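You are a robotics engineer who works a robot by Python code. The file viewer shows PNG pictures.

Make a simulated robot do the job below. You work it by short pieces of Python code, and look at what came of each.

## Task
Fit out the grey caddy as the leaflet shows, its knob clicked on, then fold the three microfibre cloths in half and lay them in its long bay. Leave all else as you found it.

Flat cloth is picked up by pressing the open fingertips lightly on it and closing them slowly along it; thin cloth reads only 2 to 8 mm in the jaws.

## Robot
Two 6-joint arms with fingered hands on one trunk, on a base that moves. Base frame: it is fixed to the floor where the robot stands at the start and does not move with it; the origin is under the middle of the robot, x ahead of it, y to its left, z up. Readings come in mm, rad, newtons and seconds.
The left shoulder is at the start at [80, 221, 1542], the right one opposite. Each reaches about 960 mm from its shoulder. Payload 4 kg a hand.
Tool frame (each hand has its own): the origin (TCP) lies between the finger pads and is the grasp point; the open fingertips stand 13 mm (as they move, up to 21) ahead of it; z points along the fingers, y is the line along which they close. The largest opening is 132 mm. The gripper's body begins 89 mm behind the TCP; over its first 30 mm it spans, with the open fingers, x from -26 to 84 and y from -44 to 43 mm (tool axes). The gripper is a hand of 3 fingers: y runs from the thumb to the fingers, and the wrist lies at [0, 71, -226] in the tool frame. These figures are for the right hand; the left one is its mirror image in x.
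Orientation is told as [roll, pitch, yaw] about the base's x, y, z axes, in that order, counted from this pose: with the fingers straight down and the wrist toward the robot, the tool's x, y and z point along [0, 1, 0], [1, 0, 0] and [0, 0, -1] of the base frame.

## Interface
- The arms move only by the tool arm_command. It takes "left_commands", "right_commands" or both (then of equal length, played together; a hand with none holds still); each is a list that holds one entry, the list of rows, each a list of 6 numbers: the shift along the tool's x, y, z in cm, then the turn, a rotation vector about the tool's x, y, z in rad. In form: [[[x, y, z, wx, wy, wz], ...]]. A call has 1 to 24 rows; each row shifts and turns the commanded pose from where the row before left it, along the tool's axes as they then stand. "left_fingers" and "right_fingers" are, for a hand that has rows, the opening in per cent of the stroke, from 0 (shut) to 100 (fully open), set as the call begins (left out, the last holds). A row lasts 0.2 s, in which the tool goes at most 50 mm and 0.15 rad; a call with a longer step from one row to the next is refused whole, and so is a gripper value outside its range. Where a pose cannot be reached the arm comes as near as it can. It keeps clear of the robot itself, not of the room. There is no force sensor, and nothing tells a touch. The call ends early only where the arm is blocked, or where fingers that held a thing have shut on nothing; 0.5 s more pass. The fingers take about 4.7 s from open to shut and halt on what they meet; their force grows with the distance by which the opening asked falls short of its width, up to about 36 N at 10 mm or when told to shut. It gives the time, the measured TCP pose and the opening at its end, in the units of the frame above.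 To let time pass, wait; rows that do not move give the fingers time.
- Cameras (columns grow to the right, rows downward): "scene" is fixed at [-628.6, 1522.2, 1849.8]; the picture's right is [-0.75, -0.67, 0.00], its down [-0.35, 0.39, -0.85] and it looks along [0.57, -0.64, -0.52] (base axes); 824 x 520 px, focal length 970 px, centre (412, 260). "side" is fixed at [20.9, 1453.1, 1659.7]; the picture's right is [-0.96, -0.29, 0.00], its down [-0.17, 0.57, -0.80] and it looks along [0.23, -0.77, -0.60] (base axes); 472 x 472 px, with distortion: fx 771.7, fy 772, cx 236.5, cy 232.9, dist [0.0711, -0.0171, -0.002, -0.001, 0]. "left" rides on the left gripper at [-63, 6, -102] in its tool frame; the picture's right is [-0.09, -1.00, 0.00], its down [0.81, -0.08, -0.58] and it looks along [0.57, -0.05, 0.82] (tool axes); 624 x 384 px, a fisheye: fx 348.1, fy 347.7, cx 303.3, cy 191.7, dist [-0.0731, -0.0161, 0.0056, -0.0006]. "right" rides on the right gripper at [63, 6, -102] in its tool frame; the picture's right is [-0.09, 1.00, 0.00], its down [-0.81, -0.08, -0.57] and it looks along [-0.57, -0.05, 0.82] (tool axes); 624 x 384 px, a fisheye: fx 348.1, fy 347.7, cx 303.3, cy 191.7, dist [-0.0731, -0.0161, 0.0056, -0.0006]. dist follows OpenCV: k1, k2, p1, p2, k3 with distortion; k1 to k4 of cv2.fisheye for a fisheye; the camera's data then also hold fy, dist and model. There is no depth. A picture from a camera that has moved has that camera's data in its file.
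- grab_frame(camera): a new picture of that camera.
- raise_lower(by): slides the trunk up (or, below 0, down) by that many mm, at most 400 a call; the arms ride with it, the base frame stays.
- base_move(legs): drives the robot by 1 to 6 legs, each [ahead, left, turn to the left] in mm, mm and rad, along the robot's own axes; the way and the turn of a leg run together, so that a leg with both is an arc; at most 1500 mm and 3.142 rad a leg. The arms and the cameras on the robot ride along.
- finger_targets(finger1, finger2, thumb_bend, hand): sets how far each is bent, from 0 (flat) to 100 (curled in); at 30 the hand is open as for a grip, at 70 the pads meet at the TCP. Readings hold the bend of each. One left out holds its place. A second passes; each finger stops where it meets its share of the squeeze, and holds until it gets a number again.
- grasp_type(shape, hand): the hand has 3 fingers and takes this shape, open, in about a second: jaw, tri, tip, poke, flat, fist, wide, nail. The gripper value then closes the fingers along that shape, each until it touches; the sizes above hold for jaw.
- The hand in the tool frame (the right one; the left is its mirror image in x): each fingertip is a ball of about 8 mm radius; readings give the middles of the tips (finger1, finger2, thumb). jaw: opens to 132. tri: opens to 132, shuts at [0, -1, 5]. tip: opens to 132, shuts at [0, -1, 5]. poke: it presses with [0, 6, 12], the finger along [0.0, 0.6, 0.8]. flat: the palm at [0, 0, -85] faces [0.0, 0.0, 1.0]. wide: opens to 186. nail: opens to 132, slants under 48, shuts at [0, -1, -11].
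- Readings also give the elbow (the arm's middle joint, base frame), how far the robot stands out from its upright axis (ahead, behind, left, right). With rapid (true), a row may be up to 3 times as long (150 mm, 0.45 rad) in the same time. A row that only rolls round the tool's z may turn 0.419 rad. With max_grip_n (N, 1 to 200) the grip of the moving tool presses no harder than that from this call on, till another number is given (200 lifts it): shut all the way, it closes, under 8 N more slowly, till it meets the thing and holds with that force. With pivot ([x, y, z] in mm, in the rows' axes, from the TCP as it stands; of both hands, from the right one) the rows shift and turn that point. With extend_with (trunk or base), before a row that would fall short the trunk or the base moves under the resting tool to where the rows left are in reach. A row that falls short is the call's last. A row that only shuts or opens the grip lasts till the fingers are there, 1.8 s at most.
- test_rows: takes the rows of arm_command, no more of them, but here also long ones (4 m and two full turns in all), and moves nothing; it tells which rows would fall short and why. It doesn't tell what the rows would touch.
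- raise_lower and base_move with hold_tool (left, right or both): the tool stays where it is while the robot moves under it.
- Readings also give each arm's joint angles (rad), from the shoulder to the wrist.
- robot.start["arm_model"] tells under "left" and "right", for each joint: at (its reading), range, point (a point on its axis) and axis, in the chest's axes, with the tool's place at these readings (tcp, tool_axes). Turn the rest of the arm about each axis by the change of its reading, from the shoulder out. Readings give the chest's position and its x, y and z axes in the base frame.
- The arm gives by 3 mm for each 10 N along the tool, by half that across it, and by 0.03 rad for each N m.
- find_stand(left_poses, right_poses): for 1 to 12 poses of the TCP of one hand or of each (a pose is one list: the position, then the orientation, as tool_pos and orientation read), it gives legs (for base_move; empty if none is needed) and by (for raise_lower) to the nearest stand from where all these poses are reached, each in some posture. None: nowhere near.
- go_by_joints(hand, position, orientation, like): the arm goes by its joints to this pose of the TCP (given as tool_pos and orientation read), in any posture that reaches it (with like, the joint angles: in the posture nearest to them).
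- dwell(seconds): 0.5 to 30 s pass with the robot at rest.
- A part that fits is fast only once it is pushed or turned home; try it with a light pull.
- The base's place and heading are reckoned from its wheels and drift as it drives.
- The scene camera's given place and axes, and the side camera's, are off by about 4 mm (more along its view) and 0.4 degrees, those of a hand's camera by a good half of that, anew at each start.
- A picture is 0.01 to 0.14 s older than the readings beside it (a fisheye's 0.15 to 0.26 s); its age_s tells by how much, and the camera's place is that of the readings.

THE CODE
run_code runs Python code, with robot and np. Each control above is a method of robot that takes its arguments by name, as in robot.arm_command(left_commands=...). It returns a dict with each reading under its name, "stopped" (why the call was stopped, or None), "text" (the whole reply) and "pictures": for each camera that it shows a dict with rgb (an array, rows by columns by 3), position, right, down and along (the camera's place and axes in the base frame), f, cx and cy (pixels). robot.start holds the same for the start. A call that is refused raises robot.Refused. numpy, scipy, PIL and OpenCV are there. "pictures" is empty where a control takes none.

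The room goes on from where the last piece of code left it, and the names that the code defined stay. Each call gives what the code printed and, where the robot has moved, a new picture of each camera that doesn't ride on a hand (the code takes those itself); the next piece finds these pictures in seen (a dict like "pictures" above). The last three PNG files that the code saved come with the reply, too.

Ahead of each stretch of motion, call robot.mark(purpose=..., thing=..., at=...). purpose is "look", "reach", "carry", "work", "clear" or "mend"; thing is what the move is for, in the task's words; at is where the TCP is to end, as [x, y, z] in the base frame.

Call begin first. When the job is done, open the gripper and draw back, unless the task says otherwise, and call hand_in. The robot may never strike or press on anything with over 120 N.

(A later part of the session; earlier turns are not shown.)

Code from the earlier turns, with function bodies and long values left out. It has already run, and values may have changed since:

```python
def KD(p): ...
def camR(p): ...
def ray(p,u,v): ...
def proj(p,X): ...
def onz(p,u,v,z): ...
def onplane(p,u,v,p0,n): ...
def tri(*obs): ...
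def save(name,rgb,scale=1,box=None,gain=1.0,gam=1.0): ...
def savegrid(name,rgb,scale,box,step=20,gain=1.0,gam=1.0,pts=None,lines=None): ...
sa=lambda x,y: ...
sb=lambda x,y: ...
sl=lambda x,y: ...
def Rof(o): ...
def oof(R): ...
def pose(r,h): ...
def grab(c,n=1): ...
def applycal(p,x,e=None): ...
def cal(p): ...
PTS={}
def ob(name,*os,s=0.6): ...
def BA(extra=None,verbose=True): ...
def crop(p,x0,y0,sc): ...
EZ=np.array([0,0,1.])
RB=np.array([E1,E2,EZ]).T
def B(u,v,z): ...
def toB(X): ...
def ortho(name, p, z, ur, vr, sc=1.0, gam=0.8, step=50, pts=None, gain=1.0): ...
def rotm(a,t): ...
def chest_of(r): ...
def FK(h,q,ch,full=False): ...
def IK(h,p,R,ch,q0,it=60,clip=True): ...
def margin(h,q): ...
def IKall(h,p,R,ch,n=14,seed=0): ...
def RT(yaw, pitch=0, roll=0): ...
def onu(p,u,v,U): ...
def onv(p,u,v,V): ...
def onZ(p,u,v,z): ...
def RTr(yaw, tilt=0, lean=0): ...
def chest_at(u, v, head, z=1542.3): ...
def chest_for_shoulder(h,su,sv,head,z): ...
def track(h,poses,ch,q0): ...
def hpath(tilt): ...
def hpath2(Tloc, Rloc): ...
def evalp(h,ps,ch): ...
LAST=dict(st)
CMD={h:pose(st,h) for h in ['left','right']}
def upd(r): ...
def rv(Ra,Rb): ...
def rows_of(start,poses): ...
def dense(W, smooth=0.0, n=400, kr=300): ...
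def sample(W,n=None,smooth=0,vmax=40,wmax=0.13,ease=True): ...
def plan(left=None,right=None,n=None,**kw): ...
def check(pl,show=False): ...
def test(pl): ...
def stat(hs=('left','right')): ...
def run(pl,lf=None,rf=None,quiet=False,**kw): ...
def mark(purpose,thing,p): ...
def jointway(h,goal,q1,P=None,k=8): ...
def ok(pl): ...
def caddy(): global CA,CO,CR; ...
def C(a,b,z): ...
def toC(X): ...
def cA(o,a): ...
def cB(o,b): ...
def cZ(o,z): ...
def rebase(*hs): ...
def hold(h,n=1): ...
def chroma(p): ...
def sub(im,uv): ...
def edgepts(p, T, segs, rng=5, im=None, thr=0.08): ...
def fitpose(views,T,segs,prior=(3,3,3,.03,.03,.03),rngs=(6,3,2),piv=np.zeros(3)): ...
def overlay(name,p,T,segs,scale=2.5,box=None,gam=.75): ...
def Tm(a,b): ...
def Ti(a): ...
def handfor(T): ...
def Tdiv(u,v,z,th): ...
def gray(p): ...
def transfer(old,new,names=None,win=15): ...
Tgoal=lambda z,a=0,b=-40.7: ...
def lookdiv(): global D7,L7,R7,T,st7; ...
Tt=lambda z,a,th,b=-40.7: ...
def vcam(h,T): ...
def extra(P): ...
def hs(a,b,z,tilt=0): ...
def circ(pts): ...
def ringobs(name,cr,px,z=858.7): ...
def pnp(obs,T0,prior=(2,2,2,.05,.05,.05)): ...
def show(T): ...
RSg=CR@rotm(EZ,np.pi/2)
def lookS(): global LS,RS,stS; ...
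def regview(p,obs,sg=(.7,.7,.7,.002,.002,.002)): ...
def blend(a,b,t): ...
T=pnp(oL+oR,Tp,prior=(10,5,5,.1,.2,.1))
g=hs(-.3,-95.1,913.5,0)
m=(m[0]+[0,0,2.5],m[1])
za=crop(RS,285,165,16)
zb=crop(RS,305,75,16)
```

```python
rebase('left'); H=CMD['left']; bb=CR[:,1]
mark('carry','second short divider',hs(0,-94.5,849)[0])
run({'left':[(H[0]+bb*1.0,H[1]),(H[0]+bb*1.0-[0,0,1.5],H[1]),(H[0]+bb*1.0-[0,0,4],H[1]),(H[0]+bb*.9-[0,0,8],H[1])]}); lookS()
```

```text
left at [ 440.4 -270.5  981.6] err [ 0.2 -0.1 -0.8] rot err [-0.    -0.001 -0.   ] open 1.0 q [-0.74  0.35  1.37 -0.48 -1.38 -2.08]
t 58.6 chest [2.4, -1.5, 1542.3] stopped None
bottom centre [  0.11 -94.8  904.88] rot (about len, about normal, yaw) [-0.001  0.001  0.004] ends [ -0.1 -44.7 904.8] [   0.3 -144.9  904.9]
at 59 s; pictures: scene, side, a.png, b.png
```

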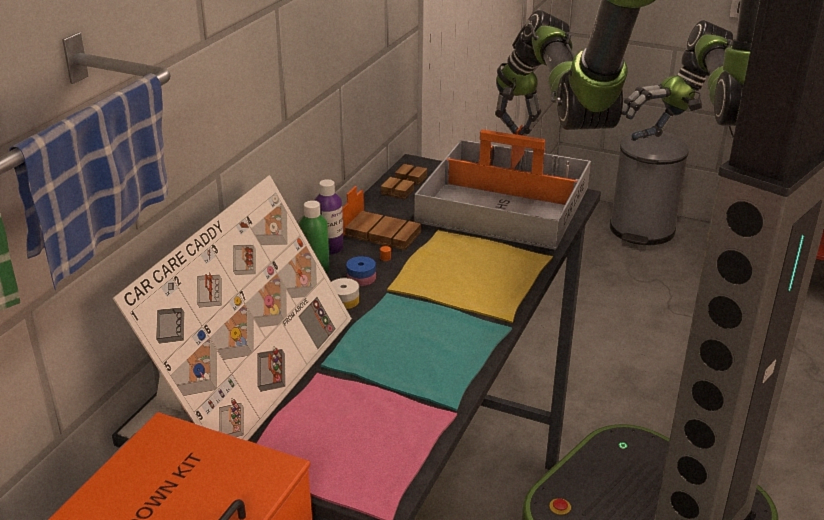

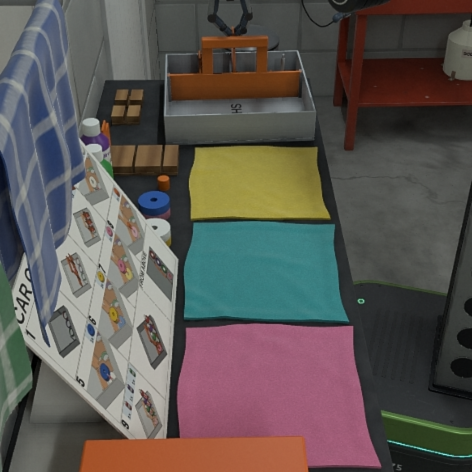

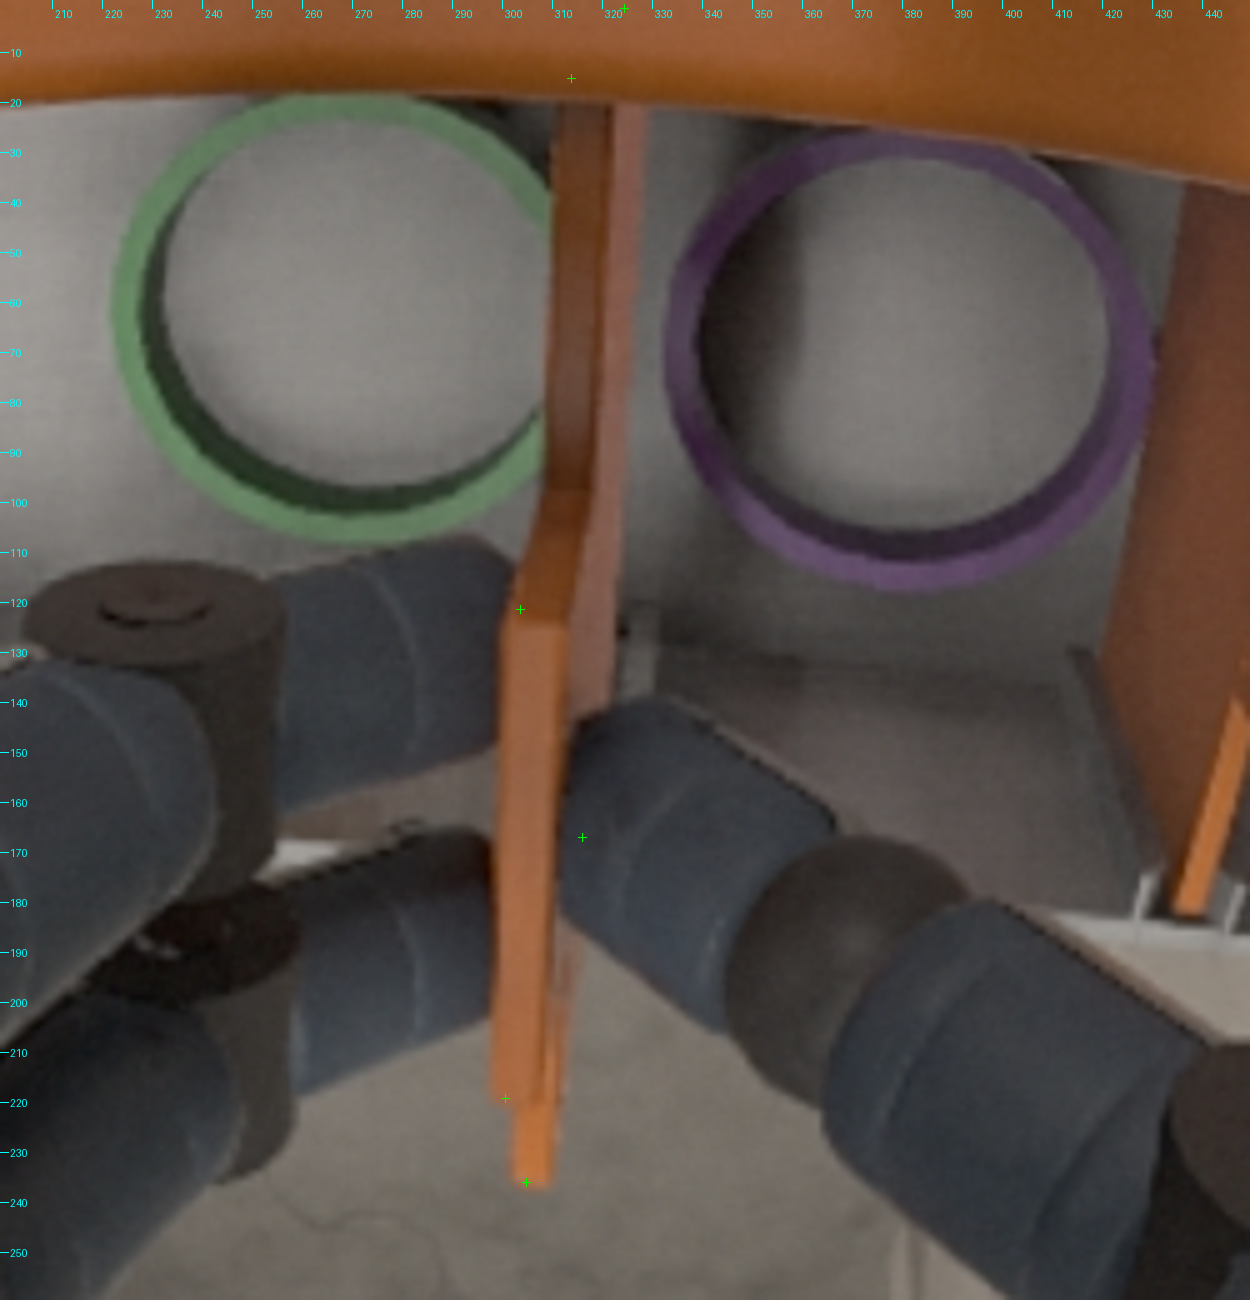

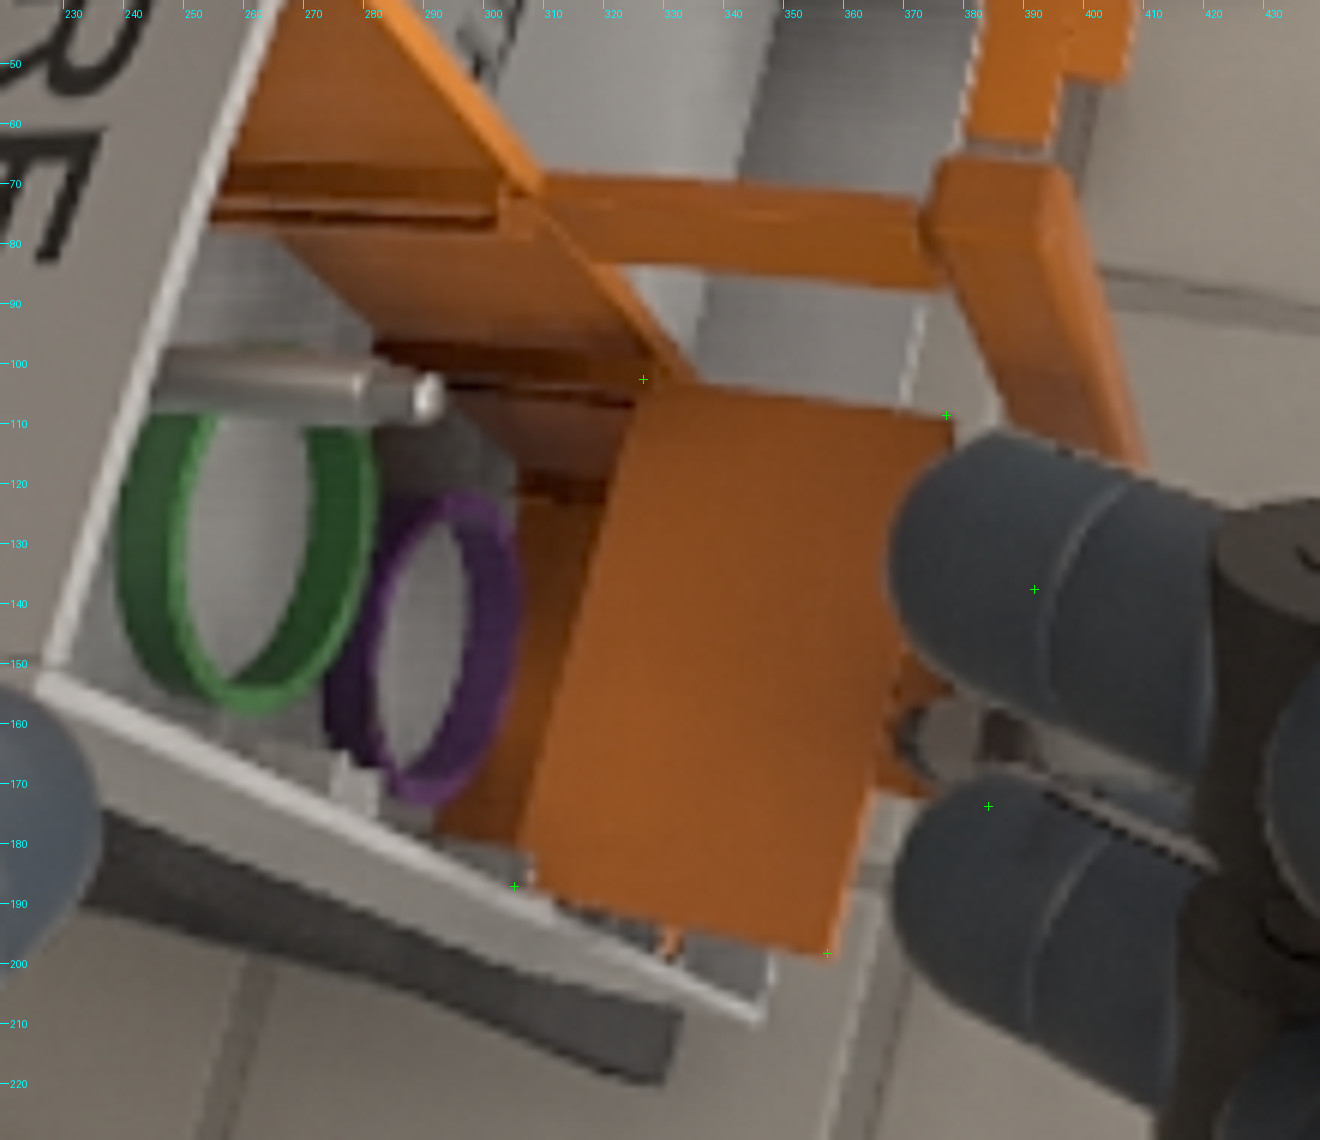

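```python
INS=Tm(Ti(pose(stS,'left')),(C(0,-94.7,904.9),RSg)); rebase('left')
run({'left':[hs(0,-94.7,z) for z in [898,887,874,862,854,849]]})
mark('clear','second short divider',CMD['left'][0]+[0,0,90]); run(hold('left'),lf=16)
Lb=grab('left',4)
rebase('left'); H=CMD['left']
g=(B(697.5,50.6,948),RTr(np.pi,0,-.04))
print('wrist',toB(g[0]+g[1]@[0,71,-226]))
W=[(H[0]+CR@np.array([4,-3,60.]),H[1]),(C(110,-75,1018),RT(np.pi+.02)),(C(175,40,1010),RT(np.pi)),(B(690,40,990),g[1]),g]
pl=plan(left=W,smooth=25,vmax=42); check(pl,True)
if ok(pl):
    mark('reach','third short divider',B(698.6,50.6,925.5)); run(pl)
    L14=grab('left',6); st14=dict(LAST); R14=grab('right',4)
    savegrid('a.png',Lb['rgb'],2,(0,0,624,384),gam=.75); savegrid('b.png',L14['rgb'],2.5,(0,0,624,384),gam=.75,pts=proj(cal(L14),np.array([PTS[k] for k in ['d3far','d3near','d3tabf','d3tabn']])))
    savegrid('c.png',grab('side',6)['rgb'],8,(60,20,200,170),gam=.75,step=10)
```

```text
left at [ 440.8 -270.1  926.9] err [0.4 0.4 1.2] rot err [0.    0.001 0.002] open 1.0 q [-0.74  0.35  1.2  -0.5  -1.23 -2.  ]
t 60.2 chest [2.2, -1.4, 1542.3] stopped None
left at [ 440.8 -270.2  926.5] err [0.4 0.3 0.8] rot err [0. 0. 0.] open 20.8 q [-0.74  0.35  1.2  -0.5  -1.23 -2.  ]
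t 61.4 chest [2.2, -1.4, 1542.3] stopped None
wrist [ 635.594   50.6   1176.658]
left rows 14 margin 0.18 max dq 0.09 end q [ 0.05  0.36  1.24 -0.2  -0.97 -2.82] wrist max u 636
    [ 442. -271.  949.] [-0.73  0.36  1.25 -0.49 -1.28 -2.04]
    [ 453. -271.  988.] [-0.72  0.37  1.34 -0.48 -1.37 -2.1 ]
    [ 491. -261. 1000.] [-0.67  0.41  1.32 -0.51 -1.35 -2.14]
    [ 530. -252. 1012.] [-0.62  0.45  1.28 -0.54 -1.33 -2.17]
    [ 560. -228. 1017.] [-0.55  0.44  1.3  -0.54 -1.3  -2.22]
    [ 580. -191. 1014.] [-0.48  0.4   1.36 -0.51 -1.28 -2.3 ]
    [ 599. -154. 1012.] [-0.4   0.37  1.41 -0.47 -1.25 -2.39]
    [ 617. -117. 1008.] [-0.32  0.34  1.43 -0.42 -1.22 -2.47]
    [ 635.  -79. 1004.] [-0.24  0.32  1.45 -0.37 -1.19 -2.55]
    [ 652.  -42. 1000.] [-0.15  0.32  1.44 -0.32 -1.16 -2.63]
    [670.  -4. 995.] [-0.07  0.32  1.42 -0.26 -1.13 -2.72]
    [687.  33. 990.] [ 0.02  0.34  1.39 -0.21 -1.1  -2.8 ]
    [695.  47. 964.] [ 0.05  0.35  1.3  -0.2  -1.02 -2.82]
    [698.  51. 948.] [ 0.05  0.36  1.24 -0.2  -0.97 -2.82]
left at [695.8  50.6 948. ] err [-1.7 -0.  -0. ] rot err [ 0.002 -0.01  -0.004] open 20.2 q [ 0.05  0.34  1.26 -0.2  -0.96 -2.82]
t 65.1 chest [0.6, -0.9, 1542.3] stopped None
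at 65 s; pictures: scene, side, a.png, b.png, c.png
```

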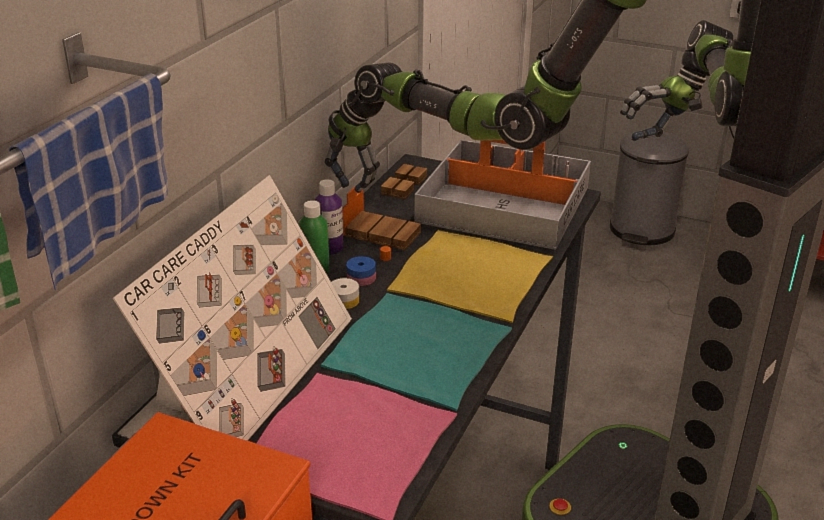

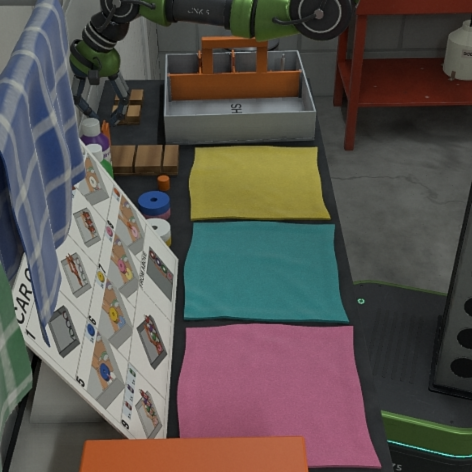

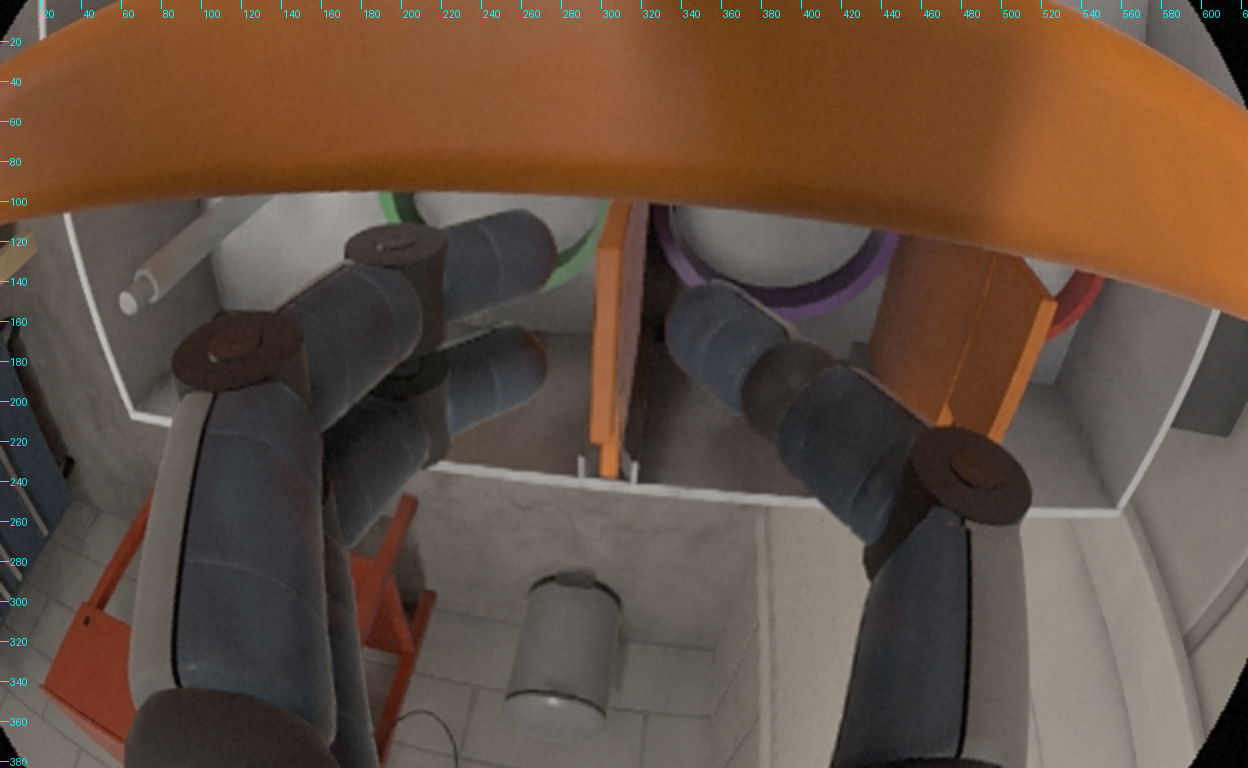

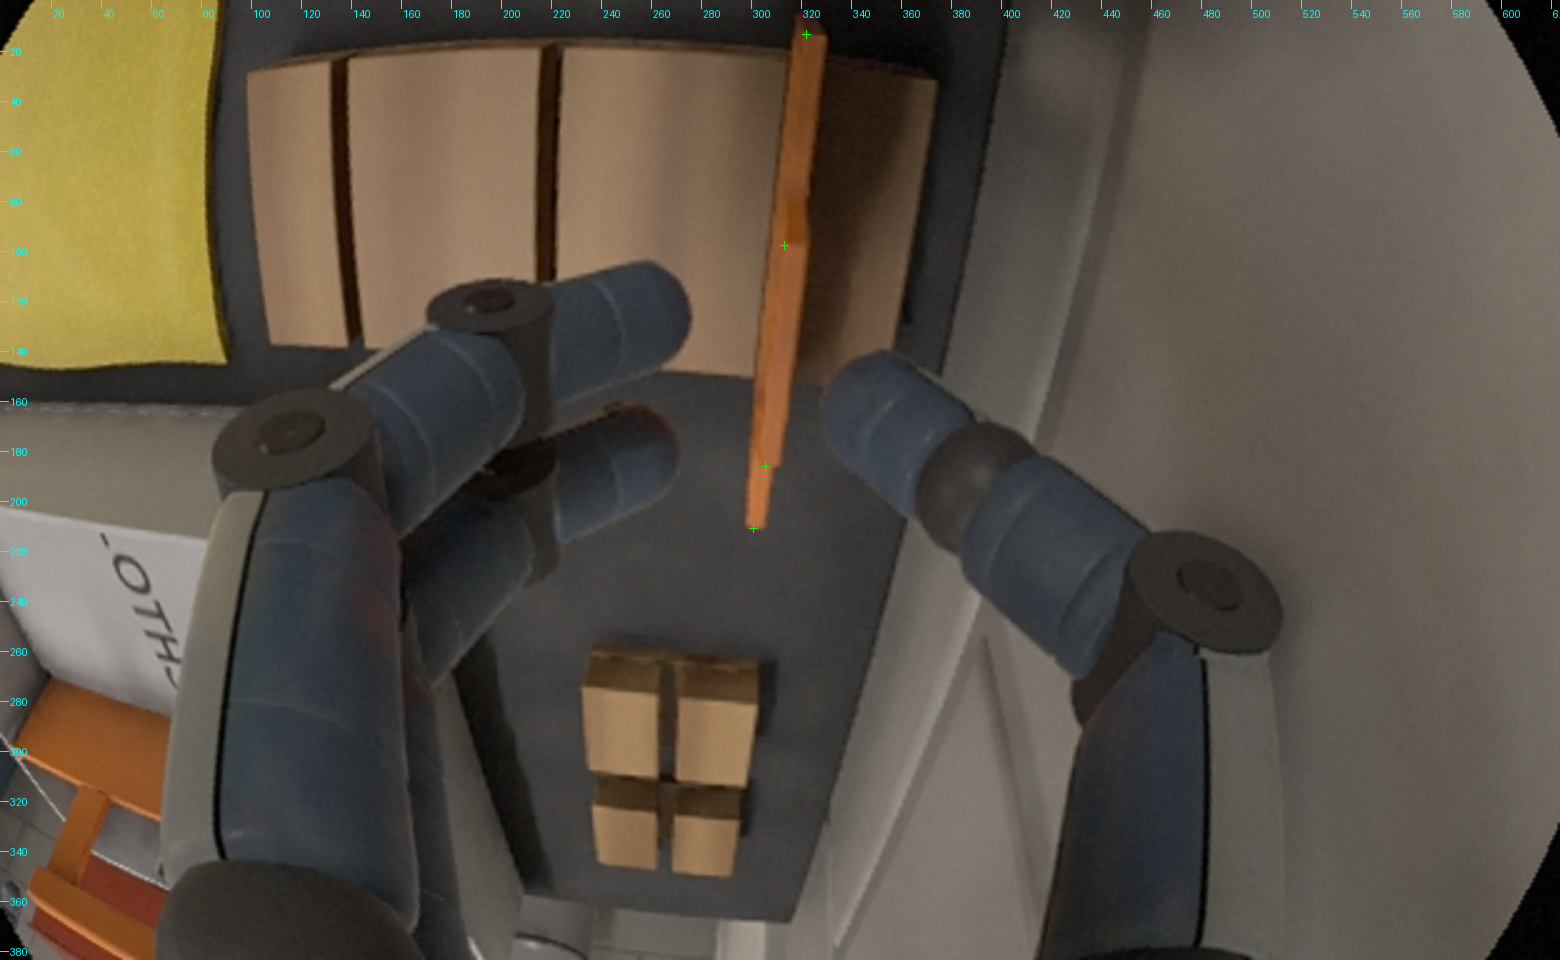

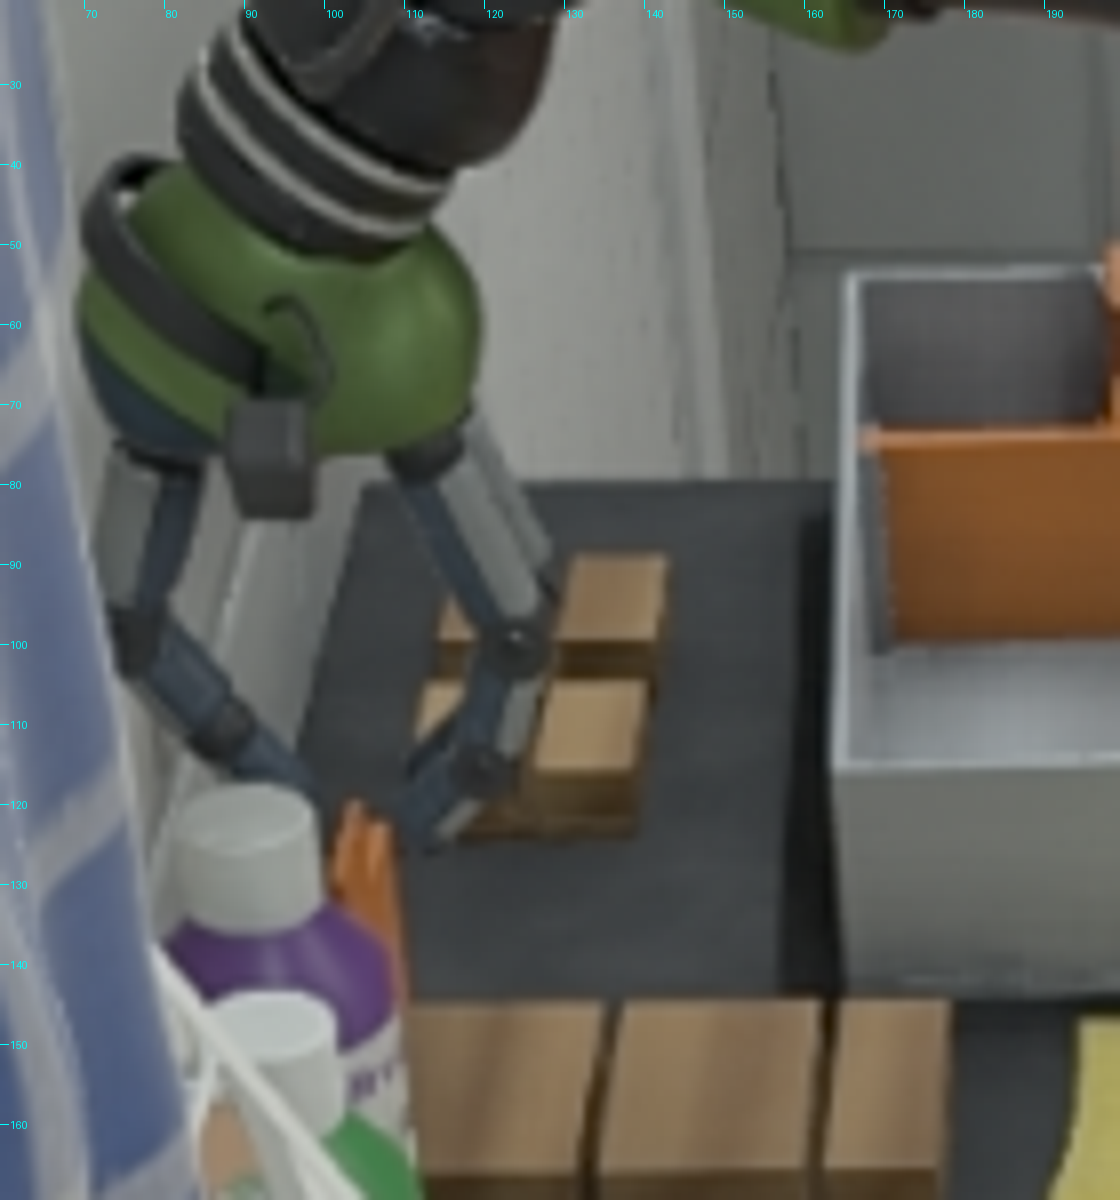

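```python
g=(B(698.3,50.6,925.5),RTr(np.pi,0,.10)); print('wrist',toB(g[0]+g[1]@[0,71,-226]))
pl={'left':[(B(695,50.6,946),RTr(np.pi,0,.03)),(B(696.5,50.6,940),RTr(np.pi,0,.09)),(B(698,50.6,931),g[1]),g]}
run(pl); L15=grab('left',4); st15=dict(LAST)
savegrid('a.png',L15['rgb'],2,(0,0,624,384),gam=.75,pts=proj(cal(L15),np.array([PTS[k] for k in ['d3far','d3near','d3tabf','d3tabn']])))
p,R=pose(LAST,'left')
if np.linalg.norm(p-g[0])<2:
    run(hold('left'),lf=0,max_grip_n=20); print(LAST['left_fingertips']); st16=dict(LAST)
    L16=grab('left',4); savegrid('b.png',L16['rgb'],2,(0,0,624,384),gam=.75)
```

```text
wrist [ 605.092   50.6   1143.283]
left at [697.9  49.9 925.7] err [-0.4 -0.7  0.2] rot err [ 0.003  0.002 -0.004] open 20.8 q [ 0.04  0.27  1.27 -0.28 -0.79 -2.74]
t 67.2 chest [2.5, -0.1, 1542.3] stopped None
left at [698.1  49.6 925.4] err [-0.2 -1.  -0.1] rot err [ 0.003  0.006 -0.004] open 0.0 q [ 0.04  0.27  1.27 -0.28 -0.79 -2.74]
t 68.8 chest [2.6, 0.0, 1542.3] stopped None
[[-12.4, 9.3, 4.6], [11.6, 8.8, 4.3], [-0.3, -7.1, 4.1]]
at 69 s; pictures: scene, side, a.png, b.png
```

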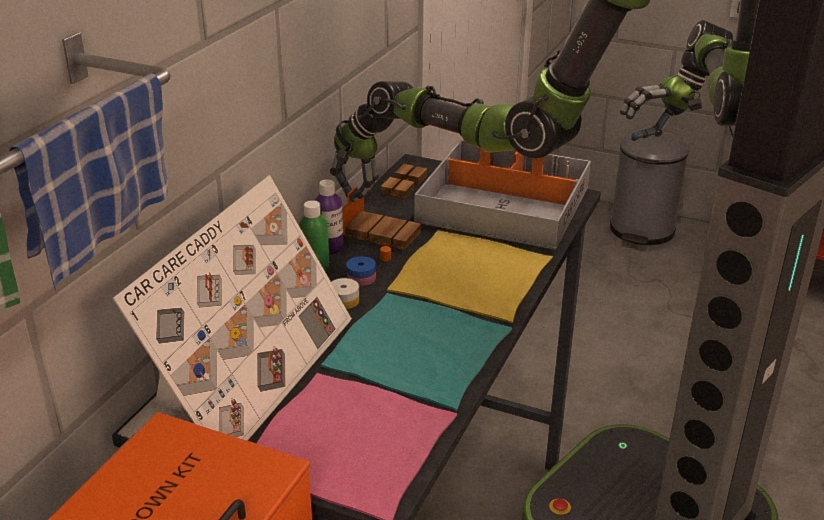

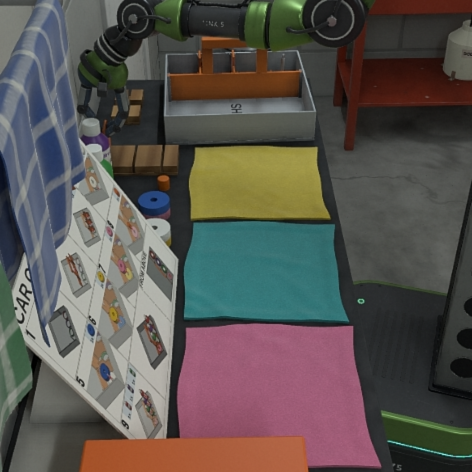

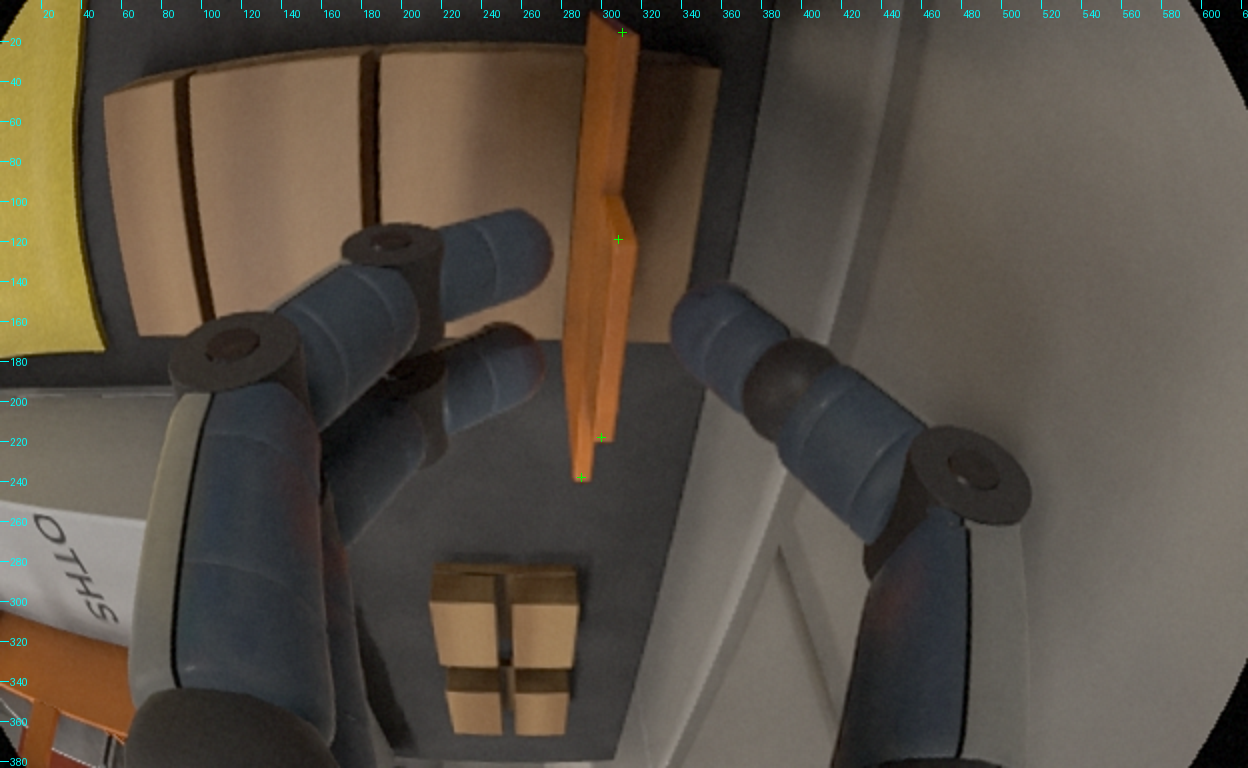

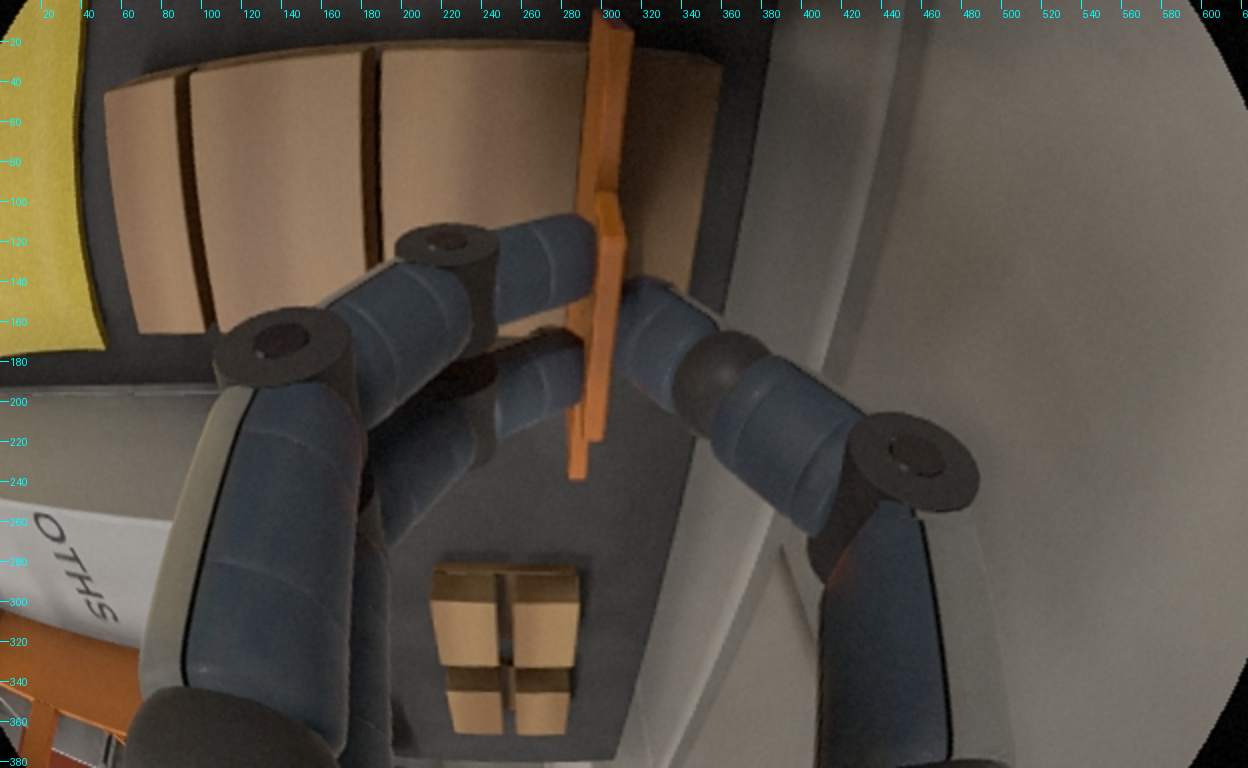

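```python
TS0=(B(698.6,50.7,848.7),RB@rotm(EZ,np.pi/2))
INS=Tm(Ti(pose(st16,'left')),TS0)
piv=np.array([0,0,72.]); Rl=rotm([1,0,0],-.1); INS=Tm(INS,(piv-Rl@piv,Rl))
rebase('left'); H=CMD['left']
W=[(H[0]+B(-1,0,35),H[1]),(H[0]+B(-25,-5,85),H[1]),hs(-95,50,942),hs(-100,-50,942),hs(-84,-92,936),hs(-79,-96,919)]
pl=plan(left=W,smooth=20,vmax=36); check(pl,True)
if ok(pl):
    mark('carry','third short divider',hs(-75.8,-94.6,849)[0]); run(pl); lookS(); print(LAST['left_fingertips'])
```

```text
left rows 19 margin 0.21 max dq 0.13 end q [-0.94  0.29  1.47 -0.66 -1.55 -1.91] wrist max u 606
    [697.  50. 945.] [ 0.03  0.27  1.32 -0.27 -0.84 -2.76]
    [689.  48. 978.] [ 0.02  0.25  1.45 -0.26 -0.95 -2.78]
    [ 671.   43. 1008.] [ 0.    0.21  1.59 -0.26 -1.05 -2.79]
    [ 641.   28. 1011.] [-0.05  0.16  1.67 -0.29 -1.1  -2.74]
    [ 609.   11. 1012.] [-0.11  0.1   1.74 -0.33 -1.15 -2.68]
    [ 578.   -5. 1013.] [-0.18  0.06  1.81 -0.37 -1.19 -2.62]
    [ 547.  -21. 1014.] [-0.26  0.02  1.86 -0.41 -1.24 -2.55]
    [ 516.  -38. 1014.] [-0.34 -0.02  1.9  -0.45 -1.29 -2.48]
    [ 485.  -54. 1015.] [-0.42 -0.05  1.94 -0.5  -1.34 -2.41]
    [ 454.  -70. 1016.] [-0.52 -0.07  1.97 -0.53 -1.4  -2.33]
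    [ 423.  -87. 1017.] [-0.61 -0.09  1.99 -0.57 -1.46 -2.26]
    [ 392. -103. 1017.] [-0.71 -0.09  2.   -0.6  -1.52 -2.18]
    [ 361. -119. 1018.] [-0.81 -0.09  2.   -0.63 -1.58 -2.1 ]
    [ 341. -145. 1019.] [-0.88 -0.05  1.96 -0.65 -1.63 -2.04]
    [ 341. -180. 1019.] [-0.92  0.04  1.86 -0.66 -1.64 -2.01]
    [ 340. -215. 1019.] [-0.95  0.13  1.76 -0.66 -1.65 -1.98]
    [ 348. -249. 1016.] [-0.95  0.22  1.63 -0.66 -1.62 -1.95]
    [ 358. -271. 1008.] [-0.95  0.28  1.53 -0.66 -1.58 -1.93]
    [ 362. -275.  996.] [-0.94  0.29  1.47 -0.66 -1.55 -1.91]
left at [ 363.2 -277.   994.7] err [ 0.9 -1.9 -1. ] rot err [ 0.003 -0.004  0.005] open 0.0 q [-0.94  0.29  1.47 -0.67 -1.55 -1.9 ]
t 73.6 chest [2.1, -1.7, 1542.3] stopped None
bottom centre [-77.82 -97.75 917.97] rot (about len, about normal, yaw) [-0.004 -0.002  0.005] ends [-78.1 -47.6 918.1] [ -77.6 -147.8  917.9]
[[-12.4, 9.3, 4.6], [11.0, 8.3, 5.4], [-0.3, -7.1, 4.1]]
at 74 s; pictures: scene, side, a.png, b.png
```

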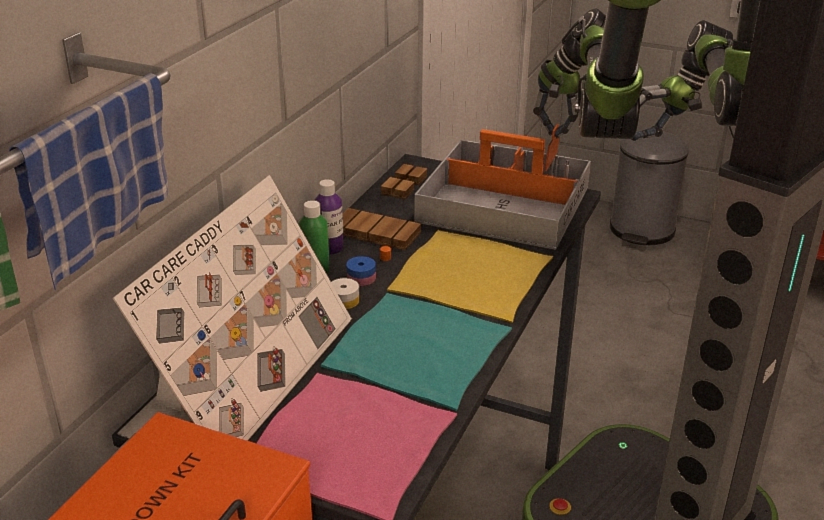

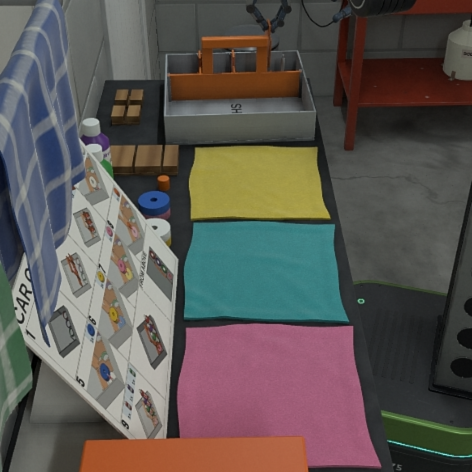

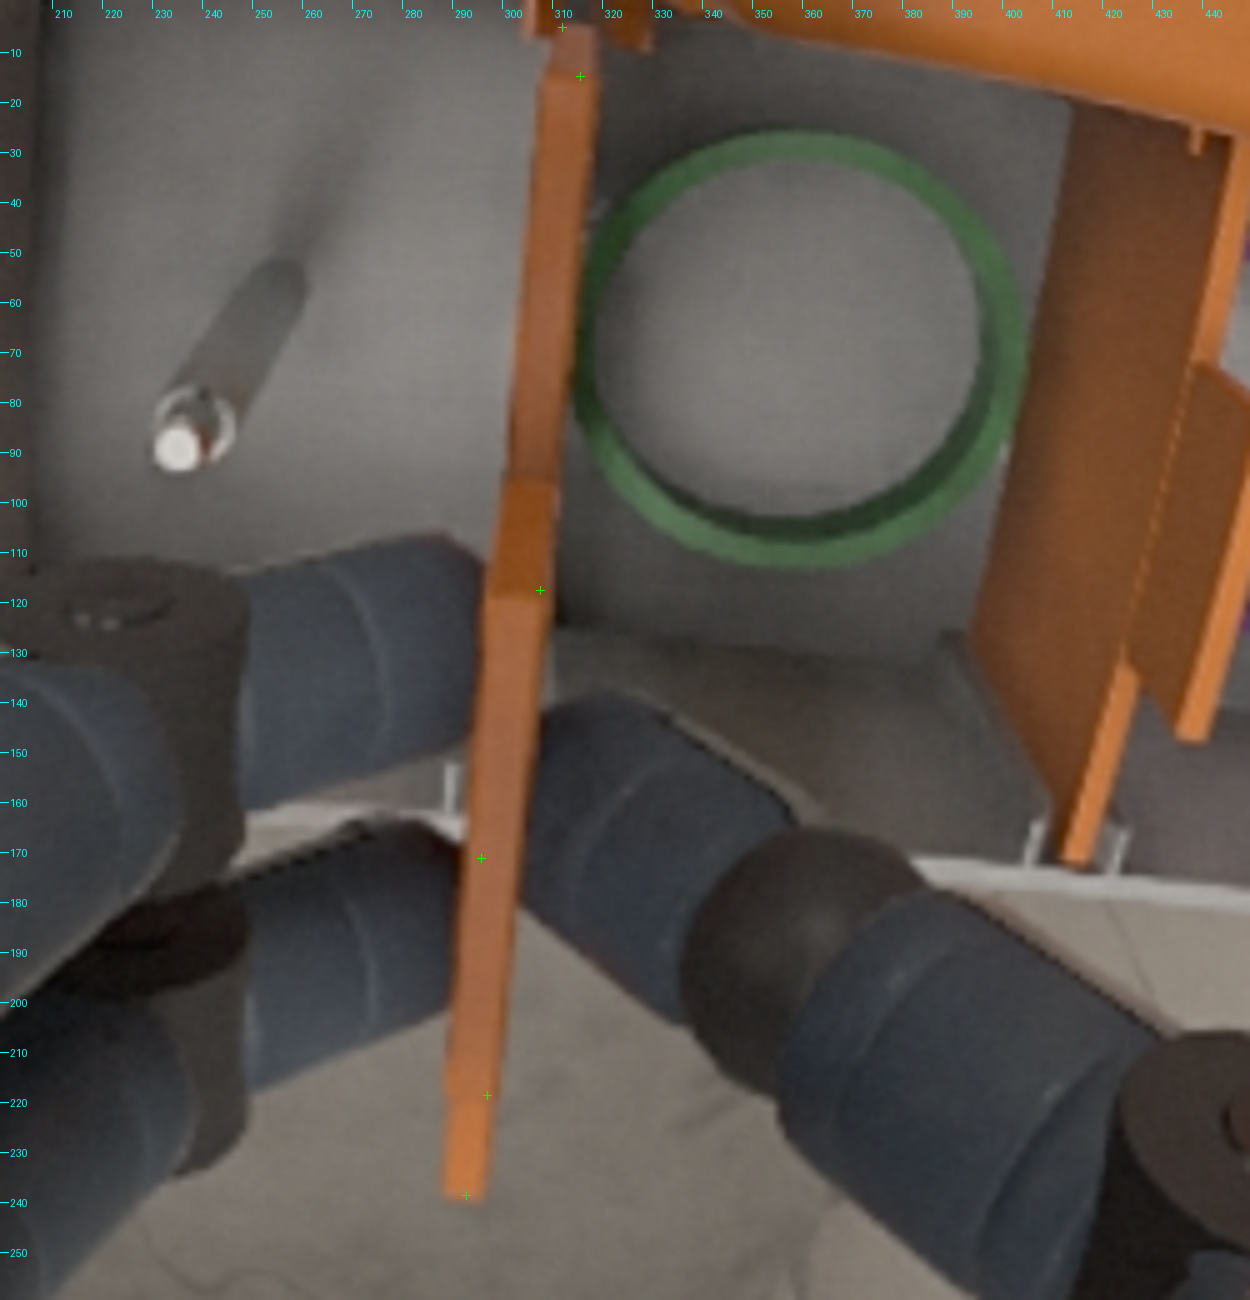

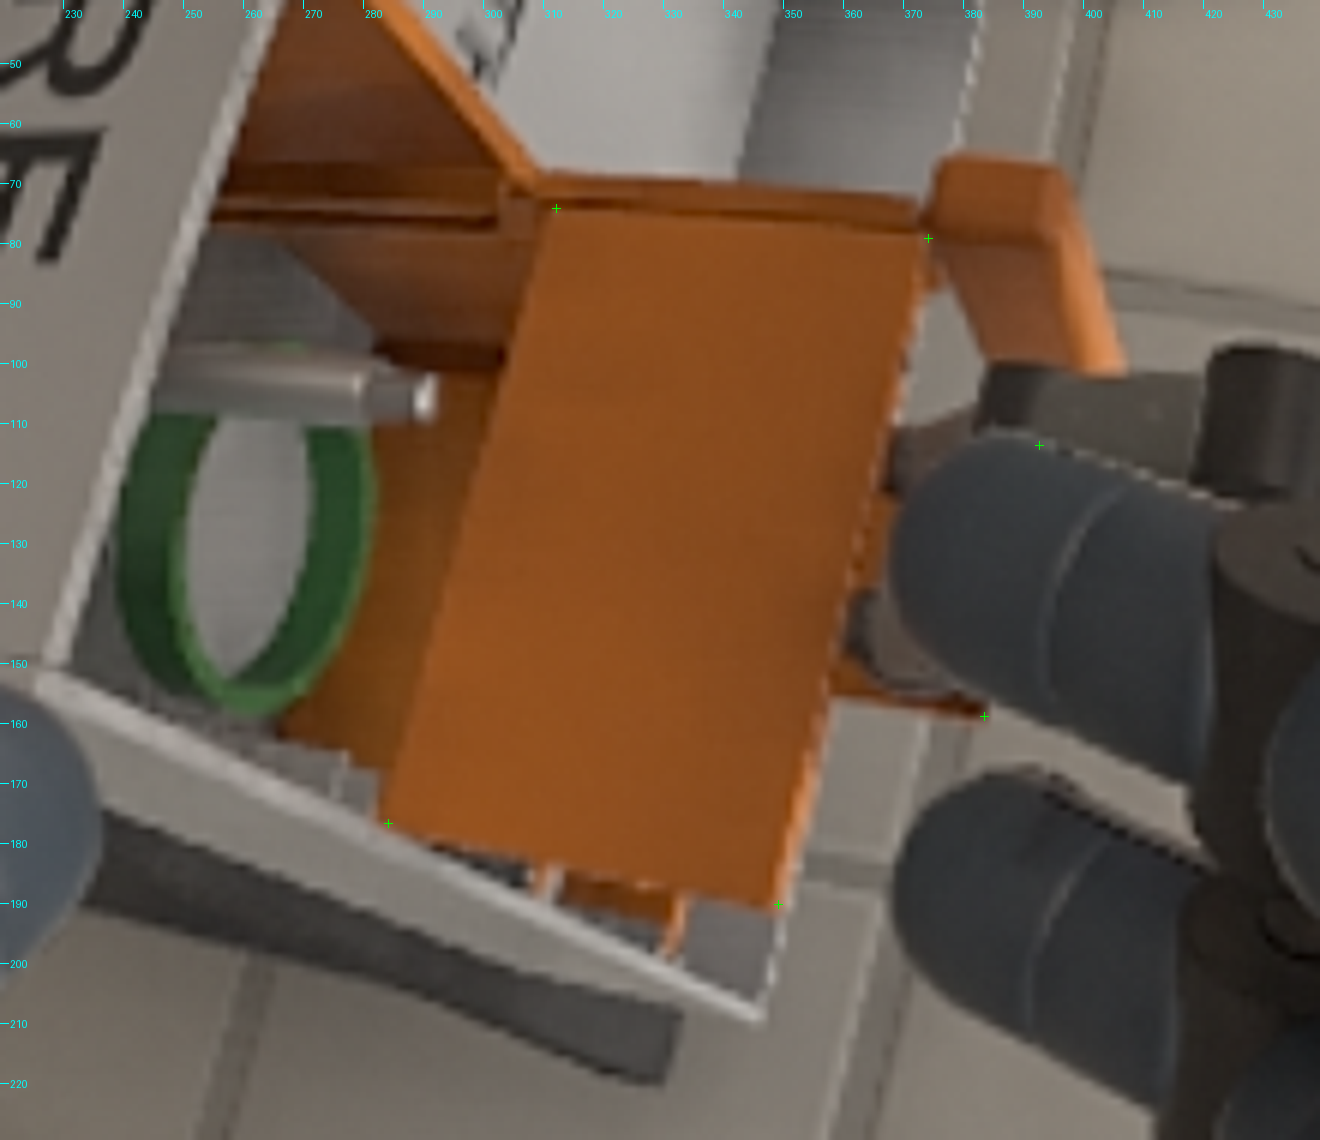

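```python
k5=crop(LS,200,0,5); j6=crop(RS,220,40,6)
regview(LS,[(('ring','gring'),k5(800,128)),(('ring','gring'),k5(1029,345)),(('ring','gring'),k5(795,570)),(('ring','gring'),k5(573,350)),(('b',-146.2,910),k5(980,861)),(('b',-149.8,910),k5(980,887)),(('b',-146.2,910),k5(300,803)),(PTS['sptip'],k5(177,449))])
regview(RS,[(PTS['cFL'],j6(757,1016)),(PTS['cFR'],j6(45,684)),(PTS['sptop'],j6(424,398))])
print('spindle',cZ(k5(177,449),927),cZ(k5(194,424),917),cZ(k5(278,287),848.5),'dia',cZ(k5(154,424),917),cZ(k5(235,424),917),cZ(k5(153,449),927),cZ(k5(201,449),927))
print('ribs',cZ(k5(530,38),909.5),cZ(k5(648,52),909.5),cZ(k5(451,785),910),'2nd end',cZ(k5(1074,863),909.5))
Tp=Tm(pose(stS,'left'),INS)
oL=[((50.1,0,0),k5(577,27)),((50.1,0,60),k5(568,75)),((19.8,0,60),k5(530,483)),((19.8,0,82),k5(515,597)),((-19.8,0,82),k5(470,1097)),((-50.1,0,60),k5(464,1198))]
oR=[((50.1,2,0),j6(548,208)),((-50.1,2,0),j6(376,822)),((-50.1,2,60),j6(772,910)),((50.1,2,60),j6(921,236)),((-19.8,2,60),j6(827,697))]
T=pnp(oL+oR,Tp,prior=(10,5,5,.1,.2,.1)); show(T)
print('R only: rim',[cZ(j6(*q),910) for q in [(150,718),(300,787)]],'corner',cA(j6(376,822),toC(T[0])[0]-2),cA(j6(548,208),toC(T[0])[0]-2))
```

```text
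e [ 0.067 -0.4    0.328 -0.    -0.002  0.   ] res [-0.1 -0.6 -0.3 -3.9  0.8 -0.3  0.1  2.2 -0.9]
e [ 0.542 -0.446  0.263  0.     0.001  0.   ] res [-0.1  0.2  1.  -0.7 -0.6  0.3]
spindle [-113.9  -94.7  927. ] [-113.8  -95.   917. ] [-113.7  -94.4  848.5] dia [-118.3  -95.2  917. ] [-109.3  -94.8  917. ] [-116.4  -94.8  927. ] [-111.3  -94.6  927. ]
ribs [-81.4 -49.6 909.5] [-68.8 -49.8 909.5] [ -82.2 -141.9  910. ] 2nd end [   0.1 -145.1  909.5]
res px [-0.2  0.3  0.   0.6 -0.2 -0.6  0.3 -0.1  0.2  0.9 -0.1  0.2  0.5 -0.1  1.   0.6 -0.8 -0.7 -0.1 -0.6 -1.2 -1.5]
bottom centre [-76.51 -97.53 918.14] rot (about len, about normal, yaw) [-0.038 -0.006  0.01 ] ends [-77.  -47.4 918.4] [ -76.  -147.6  917.8]
R only: rim [array([-130.6, -146.4,  910. ]), array([ -90.3, -146. ,  910. ])] corner [ -78.5 -147.4  916.9] [-78.5 -47.4 917.6]
at 74 s; pictures: none, as the robot has not moved
```

```python
INS=Tm(Ti(pose(stS,'left')),T); rebase('left')
g=hs(-75.7,-95.15,915)
run({'left':[blend(CMD['left'],g,.7),g,hs(-75.7,-95.15,914),hs(-75.7,-95.15,912),hs(-75.7,-95.15,909),hs(-75.7,-95.1,904.5)]}); lookS()
```

```text
left at [ 366.8 -272.5  980.8] err [-0.   1.4 -0.3] rot err [-0.003 -0.003 -0.004] open 0.0 q [-0.92  0.28  1.46 -0.62 -1.51 -1.91]
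t 75.5 chest [1.9, -1.5, 1542.3] stopped None
bottom centre [-75.43 -93.91 904.21] rot (about len, about normal, yaw) [-0.003  0.003 -0.004] ends [-75.2 -43.8 904. ] [ -75.6 -144.   904.4]
at 75 s; pictures: scene, side, a.png, b.png
```

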